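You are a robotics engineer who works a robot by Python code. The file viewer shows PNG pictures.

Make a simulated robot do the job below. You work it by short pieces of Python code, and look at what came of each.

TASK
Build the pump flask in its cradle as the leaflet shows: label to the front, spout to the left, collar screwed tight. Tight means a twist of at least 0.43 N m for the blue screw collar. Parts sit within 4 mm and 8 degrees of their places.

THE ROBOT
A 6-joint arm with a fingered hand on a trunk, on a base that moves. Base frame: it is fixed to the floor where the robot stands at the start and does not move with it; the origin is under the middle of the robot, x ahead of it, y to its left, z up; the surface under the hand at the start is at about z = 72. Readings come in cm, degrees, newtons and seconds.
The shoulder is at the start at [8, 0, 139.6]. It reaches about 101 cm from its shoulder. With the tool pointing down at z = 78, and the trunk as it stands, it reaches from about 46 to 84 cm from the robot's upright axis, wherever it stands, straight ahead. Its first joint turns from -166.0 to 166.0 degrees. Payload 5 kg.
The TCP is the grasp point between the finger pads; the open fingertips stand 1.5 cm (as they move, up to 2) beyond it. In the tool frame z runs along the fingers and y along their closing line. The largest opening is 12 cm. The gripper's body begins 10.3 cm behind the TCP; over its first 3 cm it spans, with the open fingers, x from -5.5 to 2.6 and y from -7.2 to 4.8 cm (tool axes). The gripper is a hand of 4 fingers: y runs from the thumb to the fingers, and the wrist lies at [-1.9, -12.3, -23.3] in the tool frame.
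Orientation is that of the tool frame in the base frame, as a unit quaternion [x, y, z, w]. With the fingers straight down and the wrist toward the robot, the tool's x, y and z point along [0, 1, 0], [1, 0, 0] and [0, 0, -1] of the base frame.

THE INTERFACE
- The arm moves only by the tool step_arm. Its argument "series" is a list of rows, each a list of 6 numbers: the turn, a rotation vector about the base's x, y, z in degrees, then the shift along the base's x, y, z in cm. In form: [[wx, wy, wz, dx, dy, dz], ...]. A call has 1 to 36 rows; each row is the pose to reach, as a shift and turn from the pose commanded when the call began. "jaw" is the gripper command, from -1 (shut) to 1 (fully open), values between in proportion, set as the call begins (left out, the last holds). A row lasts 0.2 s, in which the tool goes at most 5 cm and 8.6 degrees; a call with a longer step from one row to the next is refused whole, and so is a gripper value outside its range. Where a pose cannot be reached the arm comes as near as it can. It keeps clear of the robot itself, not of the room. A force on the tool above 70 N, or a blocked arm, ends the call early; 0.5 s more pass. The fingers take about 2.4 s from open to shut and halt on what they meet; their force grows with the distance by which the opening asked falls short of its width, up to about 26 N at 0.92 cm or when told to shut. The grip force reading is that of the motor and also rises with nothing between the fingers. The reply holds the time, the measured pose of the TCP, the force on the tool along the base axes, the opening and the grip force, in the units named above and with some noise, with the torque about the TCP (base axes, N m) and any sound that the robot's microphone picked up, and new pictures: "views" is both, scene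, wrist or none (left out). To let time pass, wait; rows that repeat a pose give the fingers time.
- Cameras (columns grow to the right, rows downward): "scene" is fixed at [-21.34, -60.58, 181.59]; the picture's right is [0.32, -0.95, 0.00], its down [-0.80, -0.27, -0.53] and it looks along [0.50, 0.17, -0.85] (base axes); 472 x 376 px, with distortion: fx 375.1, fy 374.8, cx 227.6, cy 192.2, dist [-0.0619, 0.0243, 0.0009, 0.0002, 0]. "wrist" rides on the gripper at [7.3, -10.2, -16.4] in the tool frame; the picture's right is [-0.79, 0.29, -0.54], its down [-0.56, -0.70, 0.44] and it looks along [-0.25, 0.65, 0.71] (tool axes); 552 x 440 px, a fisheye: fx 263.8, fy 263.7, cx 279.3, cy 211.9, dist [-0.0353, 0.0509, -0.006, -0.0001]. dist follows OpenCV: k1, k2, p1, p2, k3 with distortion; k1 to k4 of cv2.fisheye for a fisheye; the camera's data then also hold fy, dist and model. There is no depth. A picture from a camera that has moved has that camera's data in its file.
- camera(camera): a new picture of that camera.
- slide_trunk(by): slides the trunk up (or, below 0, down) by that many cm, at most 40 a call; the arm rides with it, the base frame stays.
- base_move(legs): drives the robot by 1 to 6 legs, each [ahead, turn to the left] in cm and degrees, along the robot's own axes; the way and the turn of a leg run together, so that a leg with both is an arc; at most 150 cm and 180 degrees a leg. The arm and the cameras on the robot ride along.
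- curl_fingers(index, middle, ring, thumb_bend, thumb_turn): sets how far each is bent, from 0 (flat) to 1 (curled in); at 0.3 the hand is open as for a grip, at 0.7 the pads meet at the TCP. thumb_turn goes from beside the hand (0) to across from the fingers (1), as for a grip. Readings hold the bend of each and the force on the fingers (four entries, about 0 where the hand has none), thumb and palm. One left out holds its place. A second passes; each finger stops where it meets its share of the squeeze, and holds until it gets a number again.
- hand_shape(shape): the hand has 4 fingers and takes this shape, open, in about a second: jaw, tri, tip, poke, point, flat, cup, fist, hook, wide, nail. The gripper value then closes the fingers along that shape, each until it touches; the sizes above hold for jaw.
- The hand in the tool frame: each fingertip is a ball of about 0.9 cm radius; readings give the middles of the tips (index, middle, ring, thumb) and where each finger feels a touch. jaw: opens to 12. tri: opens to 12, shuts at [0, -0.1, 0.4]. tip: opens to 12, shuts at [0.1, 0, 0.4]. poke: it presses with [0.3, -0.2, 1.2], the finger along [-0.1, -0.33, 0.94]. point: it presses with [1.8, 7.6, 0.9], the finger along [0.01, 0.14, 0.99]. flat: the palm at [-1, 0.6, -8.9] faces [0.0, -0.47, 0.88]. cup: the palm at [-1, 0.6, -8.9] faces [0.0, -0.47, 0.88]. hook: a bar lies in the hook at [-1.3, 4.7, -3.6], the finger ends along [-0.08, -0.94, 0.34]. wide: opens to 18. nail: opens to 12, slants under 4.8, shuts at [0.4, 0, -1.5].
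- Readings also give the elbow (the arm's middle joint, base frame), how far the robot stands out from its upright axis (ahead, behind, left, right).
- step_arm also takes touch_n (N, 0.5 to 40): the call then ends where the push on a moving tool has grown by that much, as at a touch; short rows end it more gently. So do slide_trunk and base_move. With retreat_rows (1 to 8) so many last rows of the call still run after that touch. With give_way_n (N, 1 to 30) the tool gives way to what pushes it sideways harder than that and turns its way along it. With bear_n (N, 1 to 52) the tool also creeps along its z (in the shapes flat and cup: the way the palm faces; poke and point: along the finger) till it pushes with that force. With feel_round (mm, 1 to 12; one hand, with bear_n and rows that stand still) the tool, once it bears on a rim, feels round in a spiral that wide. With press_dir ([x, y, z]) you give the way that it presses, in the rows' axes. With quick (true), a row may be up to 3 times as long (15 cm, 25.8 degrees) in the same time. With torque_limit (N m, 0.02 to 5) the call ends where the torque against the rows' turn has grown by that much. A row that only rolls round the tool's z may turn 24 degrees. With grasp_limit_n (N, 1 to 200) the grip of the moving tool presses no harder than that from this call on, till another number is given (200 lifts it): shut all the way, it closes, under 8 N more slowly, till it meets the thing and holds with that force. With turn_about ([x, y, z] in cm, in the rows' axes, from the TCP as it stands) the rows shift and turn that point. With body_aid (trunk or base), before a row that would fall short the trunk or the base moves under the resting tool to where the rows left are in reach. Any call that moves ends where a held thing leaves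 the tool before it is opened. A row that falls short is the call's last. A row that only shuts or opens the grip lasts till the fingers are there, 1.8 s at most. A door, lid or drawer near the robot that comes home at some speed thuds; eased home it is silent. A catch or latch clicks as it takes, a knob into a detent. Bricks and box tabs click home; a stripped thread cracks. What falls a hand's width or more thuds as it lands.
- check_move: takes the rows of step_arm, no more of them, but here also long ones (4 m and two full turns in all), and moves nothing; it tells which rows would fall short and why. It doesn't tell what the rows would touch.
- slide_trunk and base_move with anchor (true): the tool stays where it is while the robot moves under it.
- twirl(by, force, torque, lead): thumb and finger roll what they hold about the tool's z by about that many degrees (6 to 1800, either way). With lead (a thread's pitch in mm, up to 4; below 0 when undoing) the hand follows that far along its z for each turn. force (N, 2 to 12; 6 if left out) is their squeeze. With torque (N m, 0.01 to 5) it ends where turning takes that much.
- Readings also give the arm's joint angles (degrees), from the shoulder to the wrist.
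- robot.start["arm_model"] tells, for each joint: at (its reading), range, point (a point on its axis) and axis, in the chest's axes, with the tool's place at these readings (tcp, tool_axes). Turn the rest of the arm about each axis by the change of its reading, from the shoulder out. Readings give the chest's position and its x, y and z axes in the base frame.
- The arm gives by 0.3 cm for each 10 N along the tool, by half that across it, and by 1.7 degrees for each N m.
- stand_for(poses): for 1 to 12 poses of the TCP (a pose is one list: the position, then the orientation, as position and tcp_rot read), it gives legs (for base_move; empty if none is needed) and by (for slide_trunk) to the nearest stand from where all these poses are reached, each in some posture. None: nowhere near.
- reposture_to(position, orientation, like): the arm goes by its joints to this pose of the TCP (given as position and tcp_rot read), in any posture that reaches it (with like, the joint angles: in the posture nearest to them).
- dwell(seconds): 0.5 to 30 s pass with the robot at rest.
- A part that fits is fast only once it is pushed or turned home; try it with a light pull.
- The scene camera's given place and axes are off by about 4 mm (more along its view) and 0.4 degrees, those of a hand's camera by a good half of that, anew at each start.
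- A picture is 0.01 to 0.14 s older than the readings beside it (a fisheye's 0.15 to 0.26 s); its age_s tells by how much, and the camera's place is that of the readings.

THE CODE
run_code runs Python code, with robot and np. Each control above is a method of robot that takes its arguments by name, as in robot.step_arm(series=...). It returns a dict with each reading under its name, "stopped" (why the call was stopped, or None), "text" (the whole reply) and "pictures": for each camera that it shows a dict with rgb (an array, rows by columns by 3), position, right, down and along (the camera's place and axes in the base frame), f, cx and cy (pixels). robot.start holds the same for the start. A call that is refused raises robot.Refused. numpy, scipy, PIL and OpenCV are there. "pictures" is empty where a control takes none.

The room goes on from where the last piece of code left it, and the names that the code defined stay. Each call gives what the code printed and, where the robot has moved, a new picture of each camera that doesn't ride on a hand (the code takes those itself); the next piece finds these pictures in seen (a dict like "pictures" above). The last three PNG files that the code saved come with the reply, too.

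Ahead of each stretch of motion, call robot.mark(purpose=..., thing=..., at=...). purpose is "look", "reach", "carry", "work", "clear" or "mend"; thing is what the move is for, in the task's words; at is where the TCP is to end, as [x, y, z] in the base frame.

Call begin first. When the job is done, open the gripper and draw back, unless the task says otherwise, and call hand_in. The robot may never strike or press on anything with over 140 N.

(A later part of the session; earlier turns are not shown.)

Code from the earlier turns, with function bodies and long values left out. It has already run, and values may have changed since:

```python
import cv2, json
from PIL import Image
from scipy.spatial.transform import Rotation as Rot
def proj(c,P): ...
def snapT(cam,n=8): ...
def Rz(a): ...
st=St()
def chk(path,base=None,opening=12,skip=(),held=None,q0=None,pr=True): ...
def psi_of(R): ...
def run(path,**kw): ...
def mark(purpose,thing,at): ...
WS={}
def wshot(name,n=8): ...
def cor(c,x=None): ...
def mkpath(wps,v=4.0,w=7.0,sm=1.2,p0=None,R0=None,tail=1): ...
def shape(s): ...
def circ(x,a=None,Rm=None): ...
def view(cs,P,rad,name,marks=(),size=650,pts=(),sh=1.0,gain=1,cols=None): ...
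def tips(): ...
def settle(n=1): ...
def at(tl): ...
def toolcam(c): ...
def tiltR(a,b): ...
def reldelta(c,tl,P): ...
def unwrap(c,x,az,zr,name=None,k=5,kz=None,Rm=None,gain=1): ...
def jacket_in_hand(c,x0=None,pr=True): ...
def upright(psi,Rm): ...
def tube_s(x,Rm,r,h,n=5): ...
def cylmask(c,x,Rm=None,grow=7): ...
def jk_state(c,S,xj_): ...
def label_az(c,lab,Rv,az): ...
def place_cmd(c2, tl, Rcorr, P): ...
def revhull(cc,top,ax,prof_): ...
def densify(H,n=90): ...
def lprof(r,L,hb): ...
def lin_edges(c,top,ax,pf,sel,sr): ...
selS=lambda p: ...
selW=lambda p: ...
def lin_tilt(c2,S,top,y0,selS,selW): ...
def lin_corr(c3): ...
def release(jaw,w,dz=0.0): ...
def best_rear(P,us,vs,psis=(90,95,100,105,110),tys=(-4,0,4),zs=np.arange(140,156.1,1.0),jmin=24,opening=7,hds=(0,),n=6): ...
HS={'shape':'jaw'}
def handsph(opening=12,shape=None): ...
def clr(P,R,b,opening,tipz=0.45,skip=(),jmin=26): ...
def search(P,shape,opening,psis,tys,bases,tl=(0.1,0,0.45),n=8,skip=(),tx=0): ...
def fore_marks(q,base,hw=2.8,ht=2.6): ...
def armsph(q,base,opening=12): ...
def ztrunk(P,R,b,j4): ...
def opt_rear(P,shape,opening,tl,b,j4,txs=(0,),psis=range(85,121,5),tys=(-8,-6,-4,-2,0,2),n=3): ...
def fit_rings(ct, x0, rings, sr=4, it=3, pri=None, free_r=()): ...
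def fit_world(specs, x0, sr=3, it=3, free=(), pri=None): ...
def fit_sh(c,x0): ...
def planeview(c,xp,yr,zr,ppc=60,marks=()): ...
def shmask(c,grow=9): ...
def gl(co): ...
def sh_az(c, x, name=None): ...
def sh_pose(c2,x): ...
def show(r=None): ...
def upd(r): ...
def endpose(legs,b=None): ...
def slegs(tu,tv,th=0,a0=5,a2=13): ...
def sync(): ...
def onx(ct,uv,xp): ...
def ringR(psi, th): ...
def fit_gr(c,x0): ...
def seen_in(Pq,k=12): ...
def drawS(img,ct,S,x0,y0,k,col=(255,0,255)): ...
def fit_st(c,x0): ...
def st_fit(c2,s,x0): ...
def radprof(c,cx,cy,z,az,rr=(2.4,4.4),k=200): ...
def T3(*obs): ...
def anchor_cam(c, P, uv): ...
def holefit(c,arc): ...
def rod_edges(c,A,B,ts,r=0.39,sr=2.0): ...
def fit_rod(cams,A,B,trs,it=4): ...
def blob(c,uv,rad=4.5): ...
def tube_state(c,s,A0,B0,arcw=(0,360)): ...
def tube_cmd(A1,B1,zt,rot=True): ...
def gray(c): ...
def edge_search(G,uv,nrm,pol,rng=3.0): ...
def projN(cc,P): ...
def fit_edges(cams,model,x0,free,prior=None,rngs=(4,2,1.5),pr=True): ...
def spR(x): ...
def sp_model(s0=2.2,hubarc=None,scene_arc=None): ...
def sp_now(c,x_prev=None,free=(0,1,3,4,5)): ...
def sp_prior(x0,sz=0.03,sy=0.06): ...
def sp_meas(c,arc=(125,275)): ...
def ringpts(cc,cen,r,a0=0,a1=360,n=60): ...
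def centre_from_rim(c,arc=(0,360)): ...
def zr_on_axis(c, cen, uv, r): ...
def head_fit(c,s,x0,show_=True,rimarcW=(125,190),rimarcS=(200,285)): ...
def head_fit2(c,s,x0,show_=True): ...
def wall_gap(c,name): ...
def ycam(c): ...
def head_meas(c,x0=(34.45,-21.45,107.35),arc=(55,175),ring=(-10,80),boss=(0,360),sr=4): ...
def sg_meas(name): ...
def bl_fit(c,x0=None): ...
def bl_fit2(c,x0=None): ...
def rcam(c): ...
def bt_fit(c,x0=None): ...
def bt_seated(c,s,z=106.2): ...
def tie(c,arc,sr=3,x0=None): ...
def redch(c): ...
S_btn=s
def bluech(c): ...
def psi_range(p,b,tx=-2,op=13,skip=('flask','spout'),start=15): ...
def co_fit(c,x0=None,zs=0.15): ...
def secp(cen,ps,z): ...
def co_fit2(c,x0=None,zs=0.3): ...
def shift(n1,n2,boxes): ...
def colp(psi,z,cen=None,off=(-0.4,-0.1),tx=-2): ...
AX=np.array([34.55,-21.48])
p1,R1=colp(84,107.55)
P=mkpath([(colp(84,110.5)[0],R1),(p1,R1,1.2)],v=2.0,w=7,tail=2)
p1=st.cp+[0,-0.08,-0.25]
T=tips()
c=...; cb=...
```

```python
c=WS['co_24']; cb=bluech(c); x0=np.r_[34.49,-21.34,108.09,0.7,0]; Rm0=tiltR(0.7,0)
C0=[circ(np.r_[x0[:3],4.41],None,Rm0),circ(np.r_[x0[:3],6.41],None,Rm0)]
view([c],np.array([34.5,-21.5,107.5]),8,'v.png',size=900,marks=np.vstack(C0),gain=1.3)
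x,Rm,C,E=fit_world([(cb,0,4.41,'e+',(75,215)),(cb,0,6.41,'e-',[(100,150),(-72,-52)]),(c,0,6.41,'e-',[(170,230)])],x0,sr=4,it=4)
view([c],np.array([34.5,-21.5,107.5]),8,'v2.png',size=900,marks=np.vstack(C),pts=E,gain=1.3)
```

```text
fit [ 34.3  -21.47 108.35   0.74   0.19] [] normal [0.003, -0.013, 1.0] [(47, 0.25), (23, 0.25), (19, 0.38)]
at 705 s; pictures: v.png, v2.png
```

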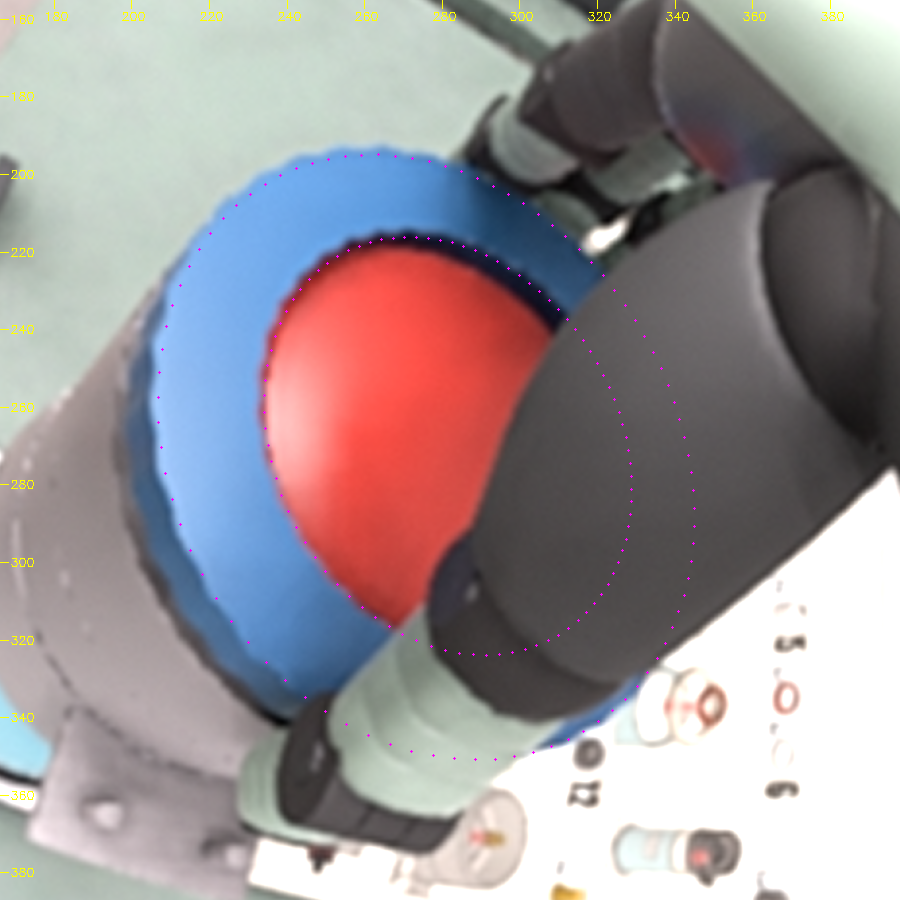

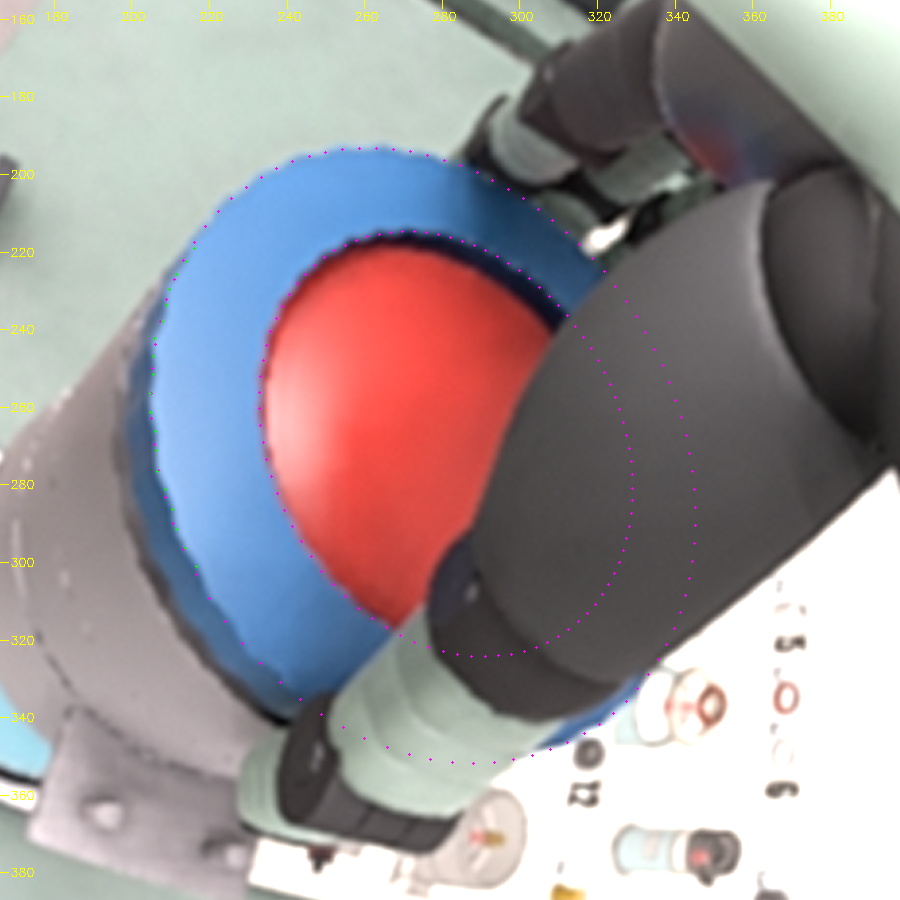

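```python
AX=np.array([34.5,-21.55])
def turn(dpsi,step=8.0,tail=1,ax=None):
    ax=AX if ax is None else ax; n=int(np.ceil(abs(dpsi)/step)); c0=np.r_[ax,0]; P=[]
    for i in range(1,n+1):
        Q=Rz(dpsi*i/n); P.append((c0+Q@(st.cp-c0),Q@st.cR))
    return P+[P[-1]]*tail
P=turn(-126); chk(P,opening=13,skip=('flask',))
mark('work','collar',P[-1][0])
r=run(P,bear_n=4,press_dir=[0,0,-1],torque_limit=0.2); print(r['text'][:1500]); tips(); print(st.r.get('touch'))
c=wshot('co_25',8); S_c25=snapT('scene',12); view([S_c25,c],np.array([34.5,-21.5,105]),13,'v.png',size=800)
```

```text
rows 17 bad [] col 6.0 maxdq 9.2 qend [ -36.    8.    0.  113.  -40. -106.   60.] 
   [(('hand', 'spout'), (5.9, 1)), (('hand', 'bracket'), (7.2, 1)), (('hand', 'leaflet'), (20.5, 7)), (('arm', 'bracket'), (22.3, 0)), (('arm', 'spout'), (26.2, 16))]
t709.0 p [ 34.96 -21.38 107.34] psi -41.6 z [0.031, -0.022, -0.999] F [0.63 0.31 3.4 ] M [0.06 0.05 0.07] w 12.41 g 13.8 ff [13.0, 6.0, 0.1, 0.0, 17.8, 0.1] stop: None | []
clock: 709.0
position: [26.64, -31.14, 107.34]
tcp_rot: [0.965, 0.262, 0.007, 0.018]
ft_force: [0.7, 0.1, 3.4]
ft_torque: [0.07, 0.03, 0.07]
gripper_width: 12.41
gripper_force: 13.8
shape: wide
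bend: [0.29, 0.31, 0.34, 0.37, 0.97]
finger forces: [13.0, 6.0, 0.1, 0.0, 17.8, 0.1]
fingertips: [[0.78, 7.05, 0.27], [-1.42, 6.86, 0.47], [-3.56, 6.37, -0.03], [0.02, -7.21, 0.01]]
touch: [[0.81, 6.08, -0.74], [-1.26, 6.15, 0.51], -, [0.09, -6.58, -1.01]]
joint angles: [-35.6, 7.9, 0.0, 113.4, -39.6, -105.8, 59.8]
elbow: [-11.16, -29.71, 115.76]
joints allow a turn about the tool's z of: [10.0, -140.0]
trunk travel left (down, up): [-83.4, 0.6]
robot x, y, heading: [-28.03, -29.68, -19.3]
stands out: [59.5, 29.6, 33.8, 33.8]
chest position: [-28.15, -29.76, 155.5]
chest axes: [[0.9455, -0.3256, 0.0003], [0.3256, 0.9455, 0.0002], [-0.0004, -0.0001, 1.0]]
stops so far: 1
tips tool [[0.78, 7.05, 0.27], [-1.42, 6.86, 0.47], [-3.56, 6.37, -0.03], [0.02, -7.21, 0.01]]
tips world [[40.67, -25.46, 107.33], [39.08, -26.98, 107.11], [37.27, -28.24, 107.59], [29.51, -16.55, 107.04]]
[[0.81, 6.08, -0.74], [-1.26, 6.15, 0.51], None, [0.09, -6.58, -1.01]]
at 709 s; pictures: scene, v.png
```

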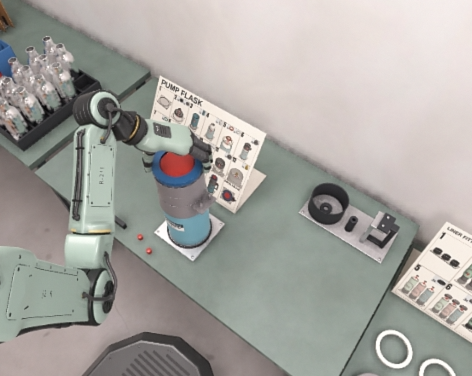

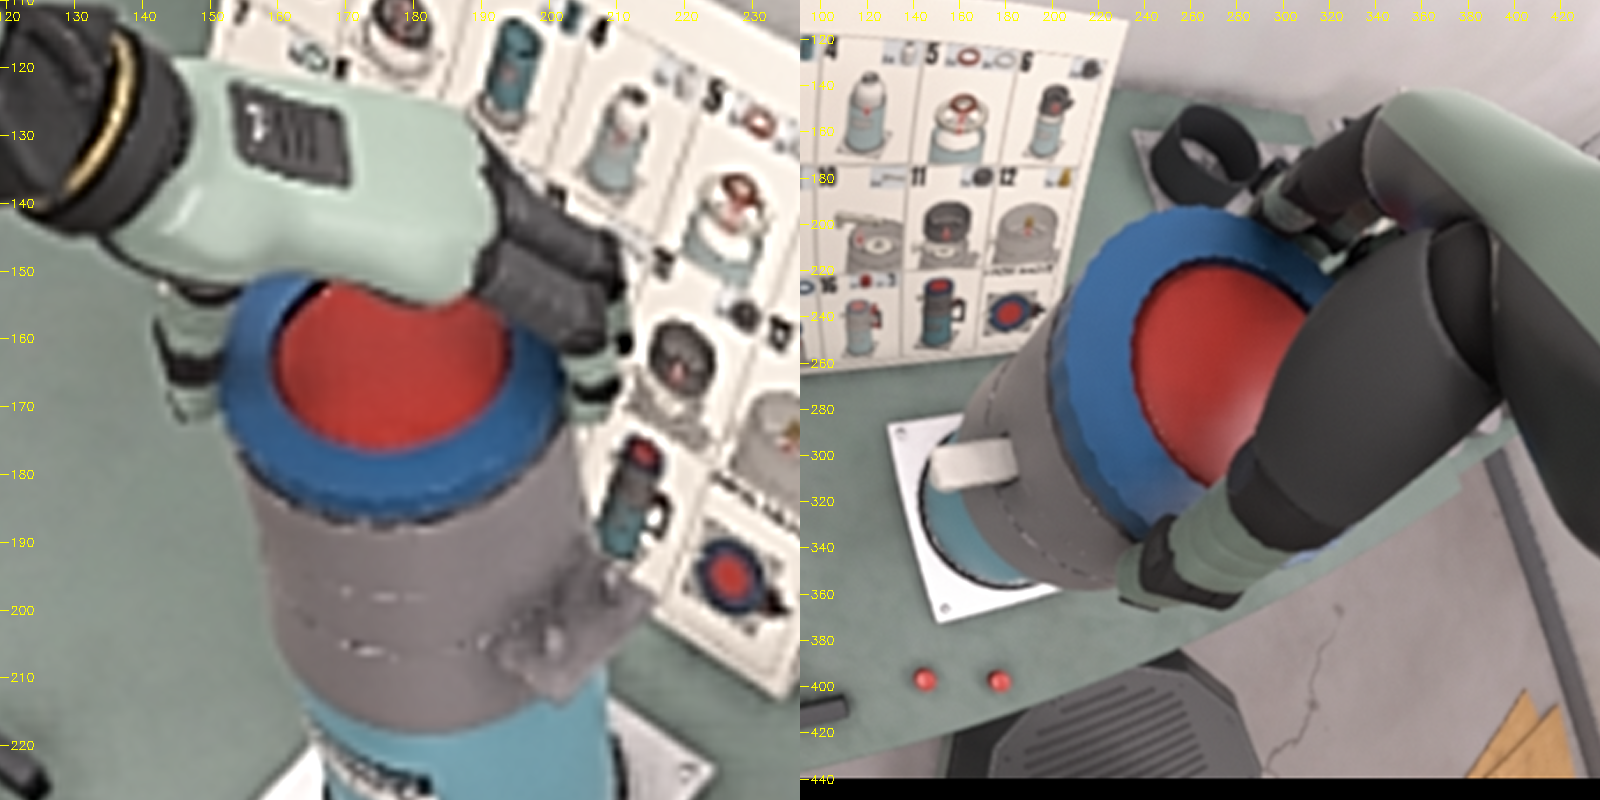

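```python
def sshift(A,B,box):
    a_=np.float32(gray(A)[box[1]:box[3],box[0]:box[2]]); b_=np.float32(gray(B)[box[1]:box[3],box[0]:box[2]])
    return cv2.findTransformECC(a_,b_,np.eye(2,3,dtype=np.float32),cv2.MOTION_TRANSLATION)[1][:,2].round(2)
def co_meas(c,S=None,z=108.0,pr=True):
    a=psi_of(c['R'])-84; cb=bluech(c)
    W=[(cb,0,4.41,'e+',(a+75,a+215)),(cb,0,6.41,'e-',[(a+100,a+150)]),(c,0,6.41,'e-',[(a+170,a+230)])]
    if S is not None: W+=[(bluech(S),0,4.41,'e+',(130,310))]
    return fit_world(W,np.r_[34.5,-21.45,z,0,0],sr=4,it=4,pri=lambda x:[x[3]/1,x[4]/1])
x,Rm,C,E=co_meas(WS['co_25'],S_c25)
print('bracket',sshift(S_btn,S_c25,(190,194,210,214)),'label',sshift(S_btn,S_c25,(165,217,186,232)))
view([S_btn,S_c25],np.array([34.5,-21.5,98]),14,'v.png',size=800,marks=np.vstack(C),pts=E)
```

```text
fit [ 34.42 -21.48 108.32  -0.3    0.44] [] normal [0.008, 0.005, 1.0] [(29, 0.31), (17, 0.46), (12, 0.34), (60, 0.11)]
bracket [-0.72  0.8 ] label [0.03 0.06]
at 709 s; pictures: v.png
```

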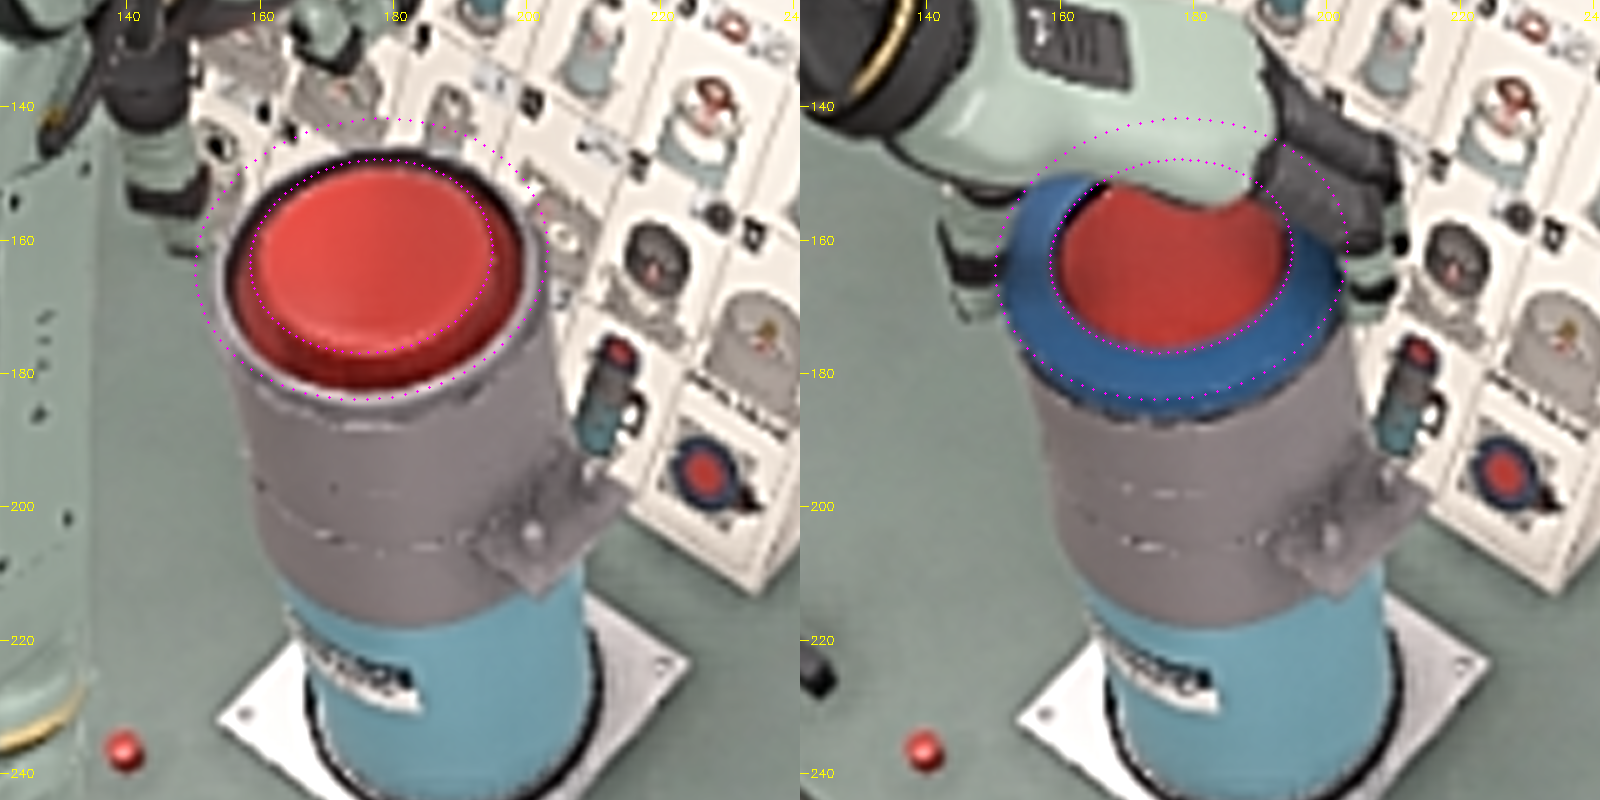

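```python
def back(psi,z,jaw=0.6):
    p0,R0=colp(psi_of(st.cR),z,AX,off=(-0.3,-0.2)); ps0=psi_of(st.cR); n=int(np.ceil(abs(psi-ps0)/8.3))
    P=[(st.cp,st.cR)]+[colp(ps0+(psi-ps0)*i/n,z,AX,off=(-0.3,-0.2)) for i in range(1,n+1)]
    run([(st.cp,st.cR)],jaw=jaw)
    if max(st.r['finger forces'])>0.8: settle(); show()
    return run(P[1:]+[P[-1]],touch_n=None) if False else run(P[1:]+[P[-1]])
def cgrip(N=14):
    r=run([(st.cp,st.cR)]*2,jaw=-1,grasp_limit_n=N); print('touch',st.r.get('touch'),st.r.get('fingertips')); return r
back(84,107.4); cgrip(14)
r=run(turn(-126),bear_n=5,press_dir=[0,0,-1],torque_limit=0.2); print(st.r.get('touch'),st.r.get('sound'))
c=wshot('co_26',8); S_c26=snapT('scene',12)
x,Rm,C,E=co_meas(c,S_c26,108.2)
print('bracket',sshift(S_btn,S_c26,(190,194,210,214)),'label',sshift(S_btn,S_c26,(165,217,186,232)),'collar',sshift(S_c25,S_c26,(160,168,192,190)))
view([S_c26,c],np.array([34.5,-21.5,105]),13,'v.png',size=800)
```

```text
t710.6 p [ 34.89 -21.12 107.01] psi -41.8 z [0.029, -0.019, -0.999] F [-0.16  0.16  0.  ] M [-0.02 -0.01  0.02] w 14.52 g 0.1 ff [0.0, 0.0, 0.0, 0.0, 0.0, 0.1] stop: None | []
t714.2 p [ 34.16 -21.19 107.11] psi 84.2 z [0.006, 0.039, -0.999] F [-0.09  0.29  0.4 ] M [0.04 0.04 0.  ] w 14.5 g 0.1 ff [0.0, 0.0, 0.0, 0.0, 0.0, 0.1] stop: None | []
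t715.9 p [ 34.11 -21.42 107.25] psi 84.0 z [0.004, 0.037, -0.999] F [-1.25 -1.67  1.8 ] M [-0.15  0.01  0.  ] w 12.62 g 14.4 ff [9.1, 5.7, 0.4, 0.1, 17.2, 0.1] stop: None | []
touch [[0.77, 6.06, -0.93], [-1.3, 6.12, 0.33], None, [0.0, -6.42, -0.75]] [[0.87, 6.99, 0.26], [-1.39, 6.8, 0.51], [-3.52, 6.3, -0.02], [0.16, -7.15, -0.03]]
t719.7 p [ 34.87 -21.33 107.09] psi -42.1 z [0.03, -0.021, -0.999] F [2.89 1.15 4.8 ] M [-0.14 -0.16  0.11] w 12.49 g 14.4 ff [11.7, 6.7, 0.3, 0.0, 16.2, 0.1] stop: None | []
[[0.87, 6.12, -0.92], [-1.19, 6.12, 0.34], [-3.16, 5.59, 0.06], [-0.02, -6.54, -0.98]] None
fit [ 34.37 -21.59 108.32   0.2    0.32] [] normal [0.006, -0.003, 1.0] [(28, 0.27), (17, 0.36), (14, 0.77), (60, 0.12)]
bracket [-0.77  0.64] label [-0.06  0.1 ] collar [-0.19  0.58]
at 720 s; pictures: scene, v.png
```

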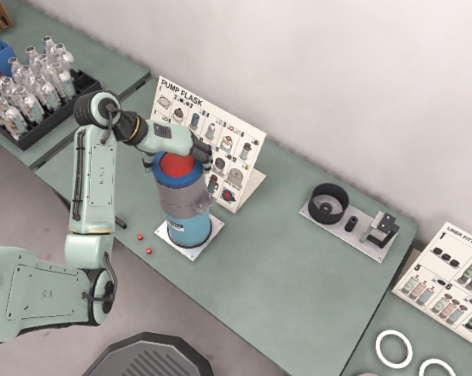

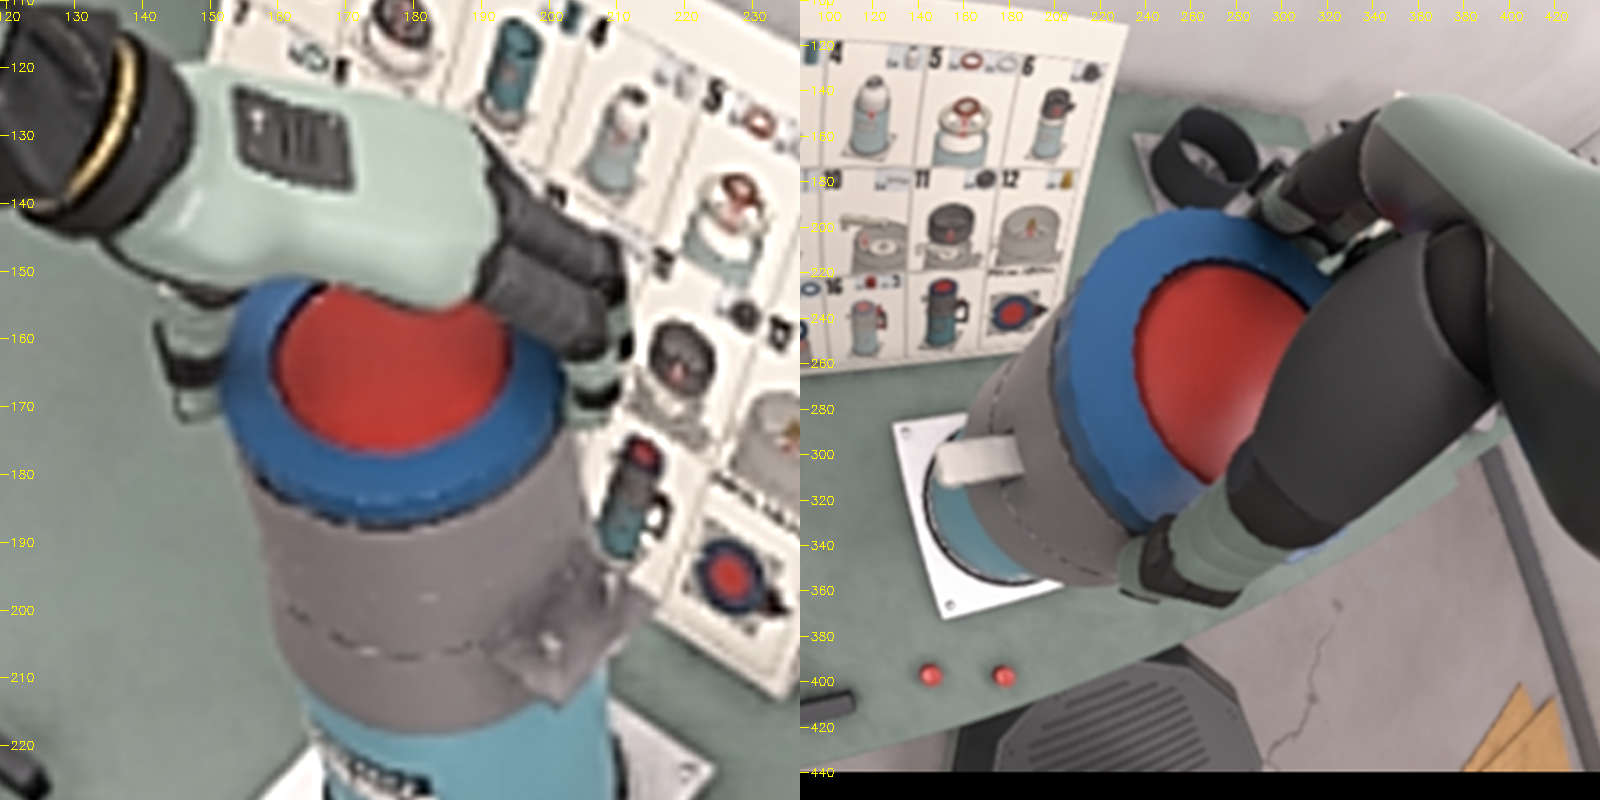

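```python
AX=np.array([34.55,-21.52])
def back(psi,z,jaw=0.6):
    run([(st.cp,st.cR)],jaw=jaw)
    if max(st.r['finger forces'])>0.8: settle(); show()
    st.cp=st.p.copy(); st.cR=st.R.copy()
    ps0=psi_of(st.cR); n=int(np.ceil(abs(psi-ps0)/8.2)); pe,Re=colp(psi,z,AX,off=(-0.3,-0.15)); p0,R0=colp(ps0,z,AX,off=(-0.3,-0.15)); dp=st.cp-p0; dR=Rot.from_matrix(st.cR@R0.T).as_rotvec(); P=[]
    for i in range(1,n+1):
        p,R=colp(ps0+(psi-ps0)*i/n,z,AX,off=(-0.3,-0.15)); w=max(0,1-i/5); P.append((p+dp*w,Rot.from_rotvec(dR*w).as_matrix()@R))
    return run(P+[P[-1]])
back(84,107.25); cgrip(14)
r=run(turn(-126),bear_n=5,press_dir=[0,0,-1],torque_limit=0.2); print(st.r.get('touch'),st.r.get('sound'))
c=wshot('co_27',8); S_c27=snapT('scene',12)
x,Rm,C,E=co_meas(c,S_c27,108.2)
print('bracket',sshift(S_btn,S_c27,(190,194,210,214)),'label',sshift(S_btn,S_c27,(165,217,186,232)),'collar',sshift(S_c25,S_c27,(160,168,192,190)))
view([S_c27,c],np.array([34.5,-21.5,105]),10,'v.png',size=800)
```

```text
t722.1 p [ 34.93 -21.35 107.13] psi -42.1 z [0.033, -0.021, -0.999] F [0.42 0.98 0.3 ] M [-0.01  0.02  0.01] w 14.46 g 0.1 ff [0.1, 0.0, 0.0, 0.0, 0.1, 0.1] stop: None | []
t725.7 p [ 34.02 -21.43 106.88] psi 84.4 z [0.017, 0.032, -0.999] F [-0.13 -0.25  0.2 ] M [-0.    0.01 -0.03] w 14.46 g 0.1 ff [0.0, 0.1, 0.1, 0.0, 0.0, 0.0] stop: None | []
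t727.4 p [ 34.08 -21.42 106.99] psi 84.0 z [0.015, 0.03, -0.999] F [-0.48 -1.1   3.8 ] M [-0.02  0.05 -0.06] w 12.34 g 14.0 ff [9.6, 5.1, 0.0, 0.0, 16.5, 0.1] stop: None | []
touch [[0.78, 6.21, -0.98], [-1.35, 6.13, 0.45], None, [0.07, -6.38, -1.28]] [[0.84, 7.19, 0.27], [-1.37, 6.9, 0.34], [-3.53, 6.46, 0.01], [0.01, -7.2, 0.13]]
t731.2 p [ 34.85 -21.38 106.99] psi -41.7 z [0.019, -0.018, -1.0] F [0.05 3.07 6.9 ] M [-0.06 -0.09  0.06] w 11.43 g 13.6 ff [13.0, 7.2, 1.0, 0.0, 20.9, 0.0] stop: None | []
[[0.87, 6.22, -0.95], [-1.16, 6.39, 0.5], [-3.35, 5.65, 0.04], [-0.13, -6.22, -1.32]] None
fit [ 34.44 -21.63 108.18   0.28   0.15] [] normal [0.003, -0.005, 1.0] [(37, 0.38), (17, 0.45), (14, 0.66), (60, 0.13)]
bracket [-0.67  0.82] label [0.01 0.08] collar [-0.18  0.77]
at 731 s; pictures: scene, v.png
```

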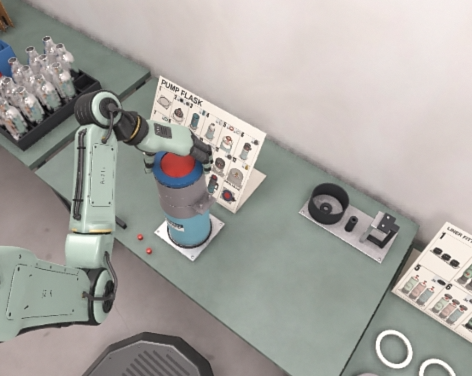

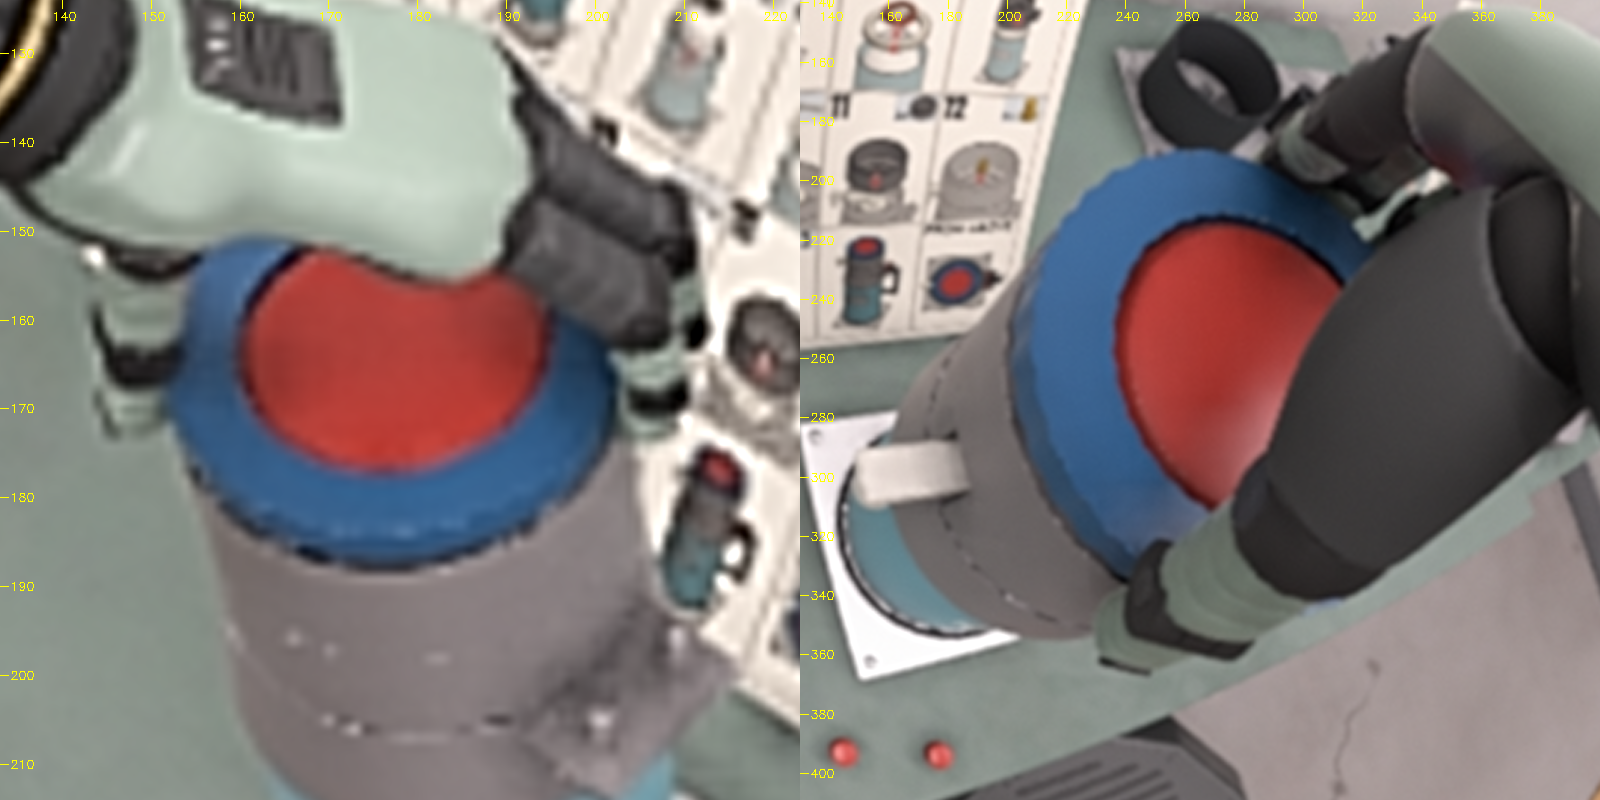

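```python
def cgrip(N=14,z=None):
    pd,Rd=colp(psi_of(st.R),z,AX,off=(-0.3,-0.15)); d=np.clip(pd-st.p,-0.5,0.5); dR=Rd@st.R.T
    T=(st.cp+d,dR@st.cR); print('corr',d.round(2))
    r=run([T]*2,jaw=-1,grasp_limit_n=N); print('touch',st.r.get('touch'),st.r.get('fingertips')); 
    return r
def stroke(k,z,N=14,bear=5,lim=0.2,d=-126):
    back(84,z); cgrip(N,z)
    off=st.cp-st.p
    r=run(turn(d,ax=AX+off[:2]),bear_n=bear,press_dir=[0,0,-1],torque_limit=lim); print(st.r.get('touch'),st.r.get('sound'))
    c=wshot('co_%d'%k,8); S=snapT('scene',12); SS[k]=S
    try:
        x,Rm,C,E=co_meas(c,S,z+0.9)
        print('bracket',sshift(S_btn,S,(190,194,210,214)),'label',sshift(S_btn,S,(165,217,186,232)),'collar',sshift(S_c25,S,(160,168,192,190)))
    except Exception as e: print(e)
    view([S,c],np.array([34.5,-21.5,105]),10,'v.png',size=800); return r
SS={}
r=stroke(28,107.2)
```

```text
t733.7 p [ 34.86 -21.34 107.02] psi -41.6 z [0.019, -0.018, -1.0] F [-0.51 -0.06 -0.6 ] M [-0.03  0.01  0.02] w 14.57 g 0.1 ff [0.0, 0.0, 0.0, 0.1, 0.1, 0.1] stop: None | []
t737.3 p [ 34.2  -21.49 107.07] psi 83.9 z [0.012, 0.041, -0.999] F [ 0.48  0.15 -0.5 ] M [-0.01  0.04 -0.02] w 14.48 g 0.0 ff [0.0, 0.0, 0.0, 0.0, 0.1, 0.0] stop: None | []
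corr [0.07 0.16 0.13]
t738.2 p [ 34.14 -21.29 107.15] psi 83.9 z [0.003, 0.028, -1.0] F [-0.1  -0.98  0.3 ] M [-0.02 -0.03 -0.03] w 12.93 g 0.1 ff [0.1, 0.1, 0.0, 0.0, 0.7, 0.1] stop: None | []
touch [None, None, None, [-0.08, -6.57, -1.18]] [[0.8, 7.23, 0.18], [-1.49, 7.2, 0.37], [-3.57, 7.34, -0.07], [0.01, -7.73, -0.12]]
t741.8 p [ 35.16 -21.35 107.19] psi -42.5 z [0.028, -0.022, -0.999] F [-0.2  -1.01  5.1 ] M [ 0.03 -0.01  0.11] w 12.45 g 14.1 ff [13.2, 6.1, 0.0, 0.1, 17.6, 0.1] stop: None | []
[[0.69, 5.91, -0.69], [-1.32, 5.94, 0.52], None, [-0.08, -6.56, -0.88]] None
fit [ 34.49 -21.45 108.08   1.38   0.02] [] normal [0.0, -0.024, 1.0] [(47, 0.16), (17, 0.98), (15, 0.62), (60, 0.12)]
bracket [-0.86  0.55] label [-0.02  0.03] collar [-0.57  0.27]
at 742 s; pictures: scene, v.png
```

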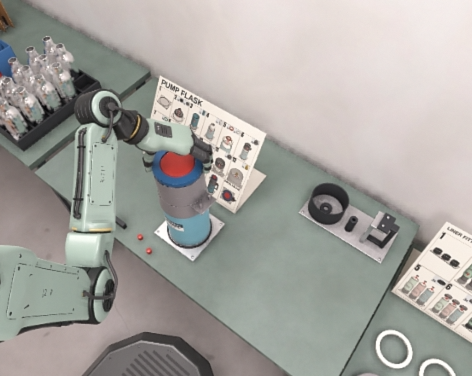

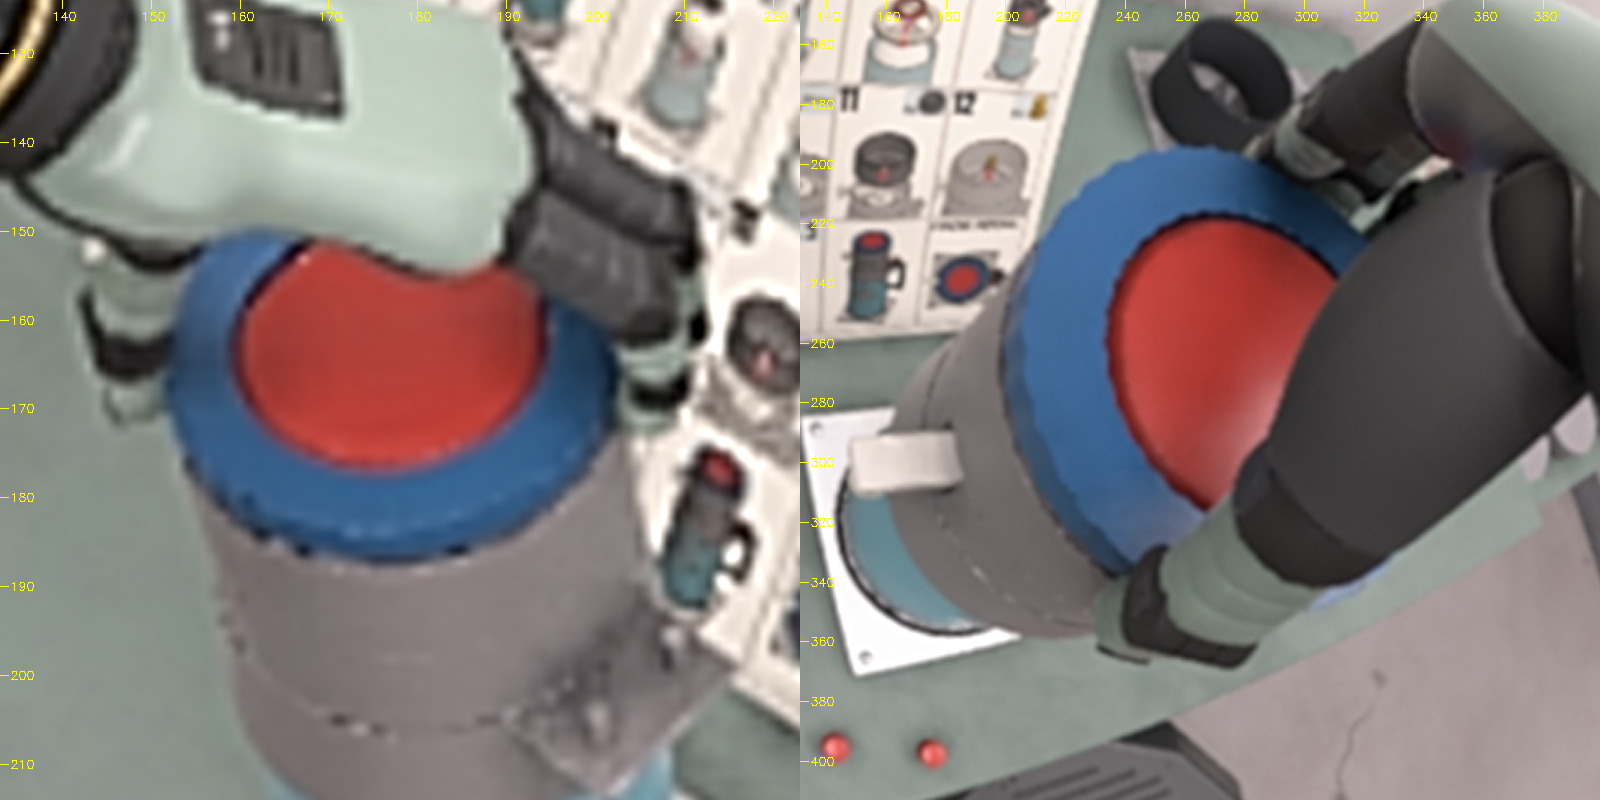

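```python
def unwrap(c,cen,az,zs,r):
    A,Z=np.meshgrid(np.radians(az),zs); rr=r(Z) if callable(r) else r
    P=np.stack([cen[0]+rr*np.cos(A),cen[1]+rr*np.sin(A),Z],-1).reshape(-1,3); uv=proj(cor(c),P).reshape(len(zs),len(az),2).astype(np.float32)
    return cv2.remap(c['rgb'].astype(np.float32),uv[...,0],uv[...,1],cv2.INTER_CUBIC)
ims=[]
zs=np.arange(110,98,-0.015)
for n in('co_25','co_26','co_27','co_28'):
    U=unwrap(WS[n],(34.5,-21.5),np.arange(65,125,0.17),zs,6.42); U=np.clip(U*1.6,0,255).astype(np.uint8).copy()
    for z in range(99,110): cv2.putText(U,str(z),(0,int((110-z)/0.015)+4),0,0.4,(255,255,0),1); cv2.line(U,(30,int((110-z)/0.015)),(45,int((110-z)/0.015)),(255,255,0),1)
    ims.append(U)
Image.fromarray(np.hstack(ims)).save('v.png')
ims=[]
for S in(S_btn,S_c25,S_c26,S_c27,SS[28]):
    U=unwrap(S,(34.5,-21.5),np.arange(205,260,0.2),zs,6.42); U=np.clip(U*1.3,0,255).astype(np.uint8).copy()
    for z in range(99,110): cv2.putText(U,str(z),(0,int((110-z)/0.015)+4),0,0.4,(255,255,0),1); cv2.line(U,(30,int((110-z)/0.015)),(45,int((110-z)/0.015)),(255,255,0),1)
    ims.append(U)
Image.fromarray(np.hstack(ims)).save('v2.png')
```

```text
at 742 s; pictures: v.png, v2.png
```

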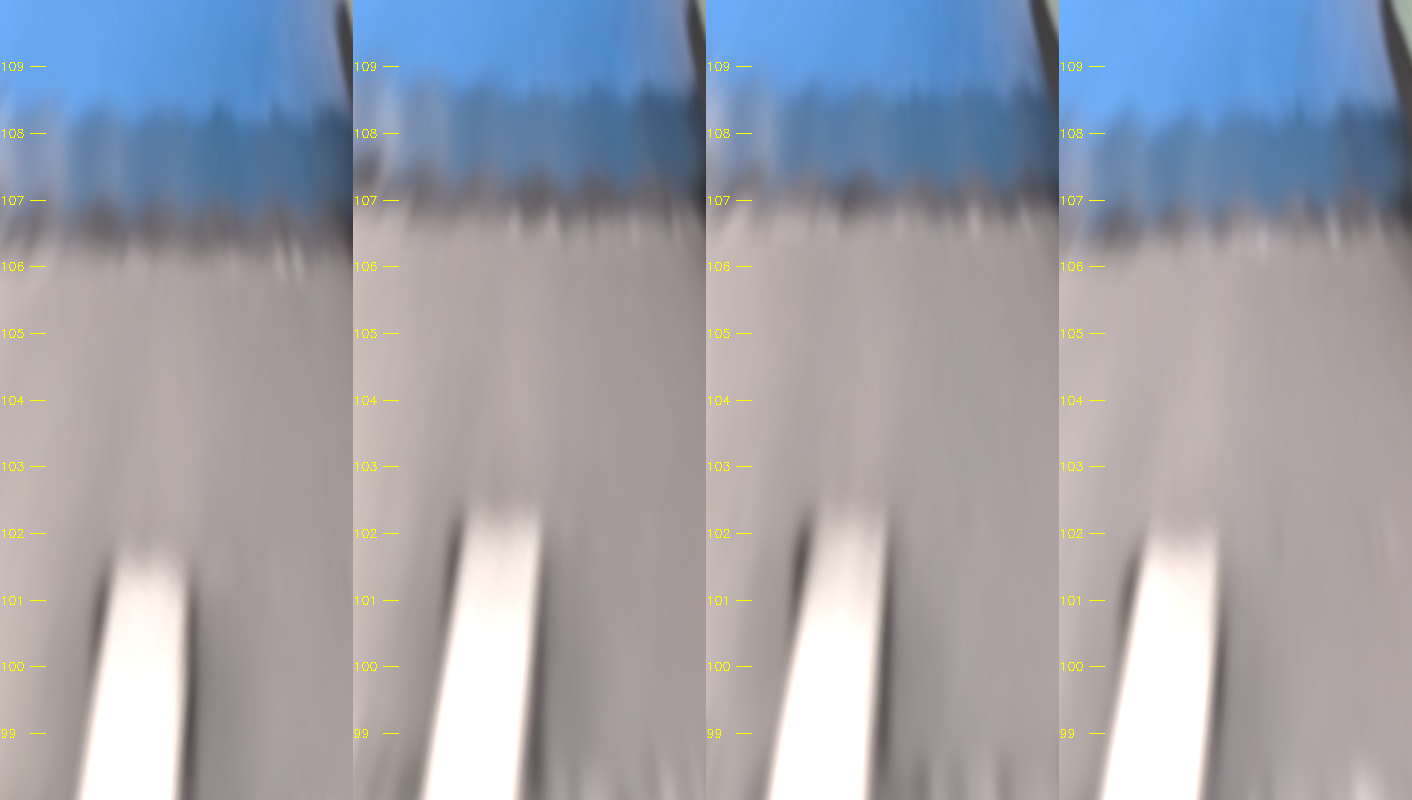

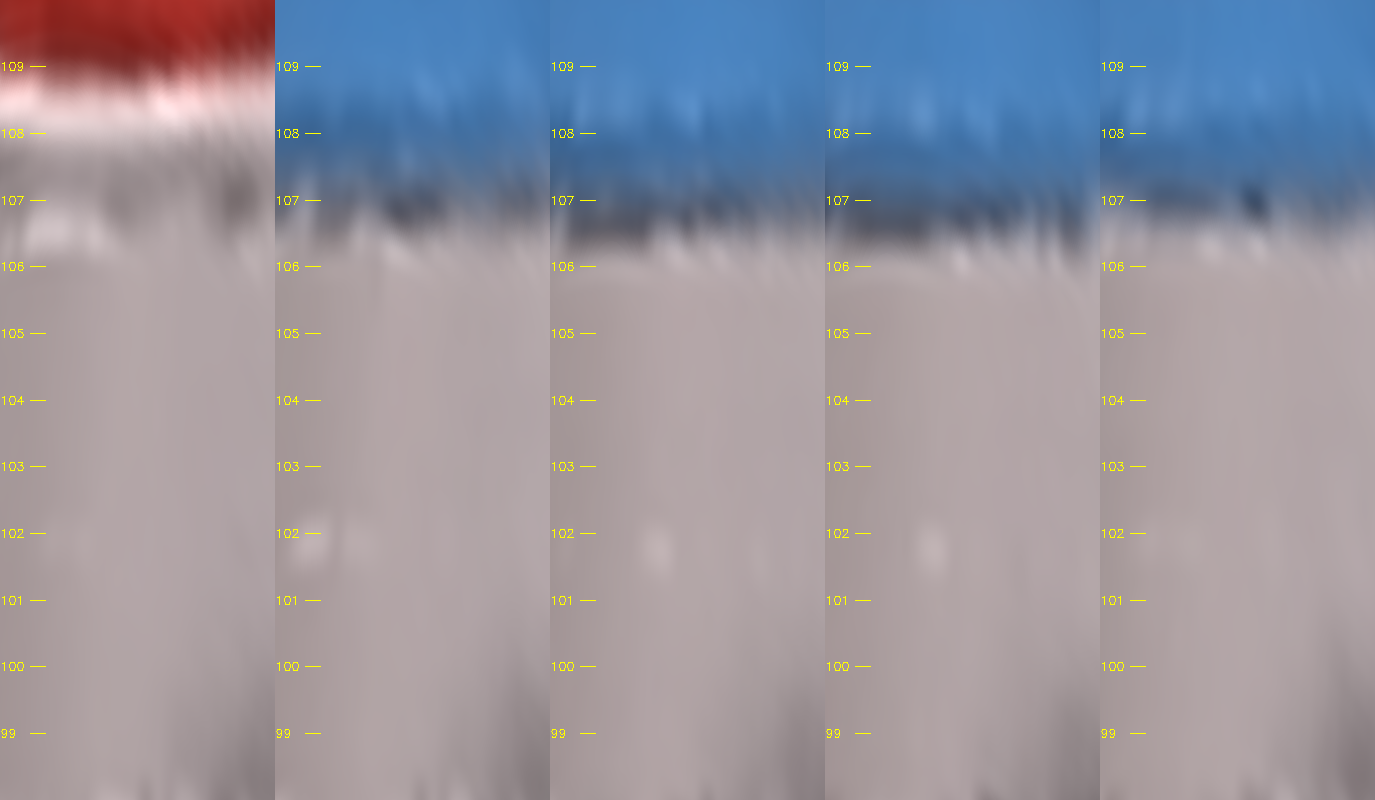

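```python
def cgrip(N=14,z=None):
    r=run([(st.cp,st.cR)]*2,jaw=-1,grasp_limit_n=N); print('touch',st.r.get('touch'),st.r.get('fingertips')); 
    return r
def stroke(k,z,N=14,bear=5,lim=0.2,d=-126):
    back(84,z+0.12); cgrip(N,z)
    off=st.cp-st.p
    r=run(turn(d,ax=AX+off[:2]),bear_n=bear,press_dir=[0,0,-1],torque_limit=lim); print(st.r.get('touch'),st.r.get('sound'))
    c=wshot('co_%d'%k,8); S=snapT('scene',12); SS[k]=S
    try:
        x,Rm,C,E=co_meas(c,S,z+0.9)
        print('bracket',sshift(S_btn,S,(190,194,210,214)),'label',sshift(S_btn,S,(165,217,186,232)),'collar',sshift(S_c25,S,(160,168,192,190)))
    except Exception as e: print(e)
    view([S,c],np.array([34.5,-21.5,105]),10,'v.png',size=800); return r
def unw(names):
    ims=[]; zs=np.arange(110,100,-0.015)
    for n in names:
        U=unwrap(WS[n],(34.5,-21.5),np.arange(65,125,0.2),zs,6.42); U=np.clip(U*1.6,0,255).astype(np.uint8).copy()
        for z in range(101,110): cv2.putText(U,str(z),(0,int((110-z)/0.015)+4),0,0.4,(255,255,0),1); cv2.line(U,(30,int((110-z)/0.015)),(45,int((110-z)/0.015)),(255,255,0),1)
        ims.append(U)
    Image.fromarray(np.hstack(ims)).save('v2.png')
r=stroke(29,107.1); unw(['co_25','co_27','co_28','co_29'])
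```

```text
t743.9 p [ 35.15 -21.33 107.18] psi -42.5 z [0.028, -0.022, -0.999] F [ 0.13 -0.06 -0.2 ] M [ 0.03 -0.02 -0.01] w 14.44 g 0.1 ff [0.1, 0.0, 0.1, 0.0, 0.0, 0.0] stop: None | []
t747.7 p [ 34.19 -21.27 107.01] psi 84.0 z [0.009, 0.025, -1.0] F [-0.38  0.19  1.  ] M [ 0.05 -0.02  0.01] w 14.42 g 0.0 ff [0.0, 0.1, 0.0, 0.0, 0.1, 0.0] stop: None | []
t749.2 p [ 34.2  -21.03 107.22] psi 84.0 z [0.008, 0.035, -0.999] F [-0.07  3.45  2.1 ] M [ 0.24  0.   -0.02] w 12.42 g 5.2 ff [4.4, 2.2, 0.0, 0.1, 1.8, 0.0] stop: None | []
touch [[0.75, 5.59, -0.71], [-1.28, 5.61, 0.36], None, [-0.13, -6.9, -1.02]] [[0.8, 6.9, 0.37], [-1.41, 6.45, 0.41], [-3.63, 6.26, 0.01], [0.04, -7.92, -0.35]]
t752.8 p [ 35.27 -21.65 107.14] psi -41.7 z [0.024, -0.022, -0.999] F [-0.65  2.    4.3 ] M [-0.1  -0.09  0.08] w 12.36 g 13.6 ff [14.5, 5.8, 0.1, 0.0, 21.1, 0.0] stop: None | []
[[0.8, 5.88, -0.66], [-1.36, 5.87, 0.53], None, [0.0, -6.57, -0.81]] None
fit [ 34.62 -21.55 107.9    1.24  -0.52] [] normal [-0.009, -0.022, 1.0] [(47, 0.25), (17, 0.53), (14, 0.51), (60, 0.06)]
OpenCV(4.12.0) /io/opencv/modules/video/src/ecc.cpp:589: error: (-7:Iterations do not converge) The algorithm stopped before its convergence. The correlation is going to be minimized. Images may be uncorrelated or non-overlapped in function 'findTransformECC'
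at 753 s; pictures: scene, v.png, v2.png
```

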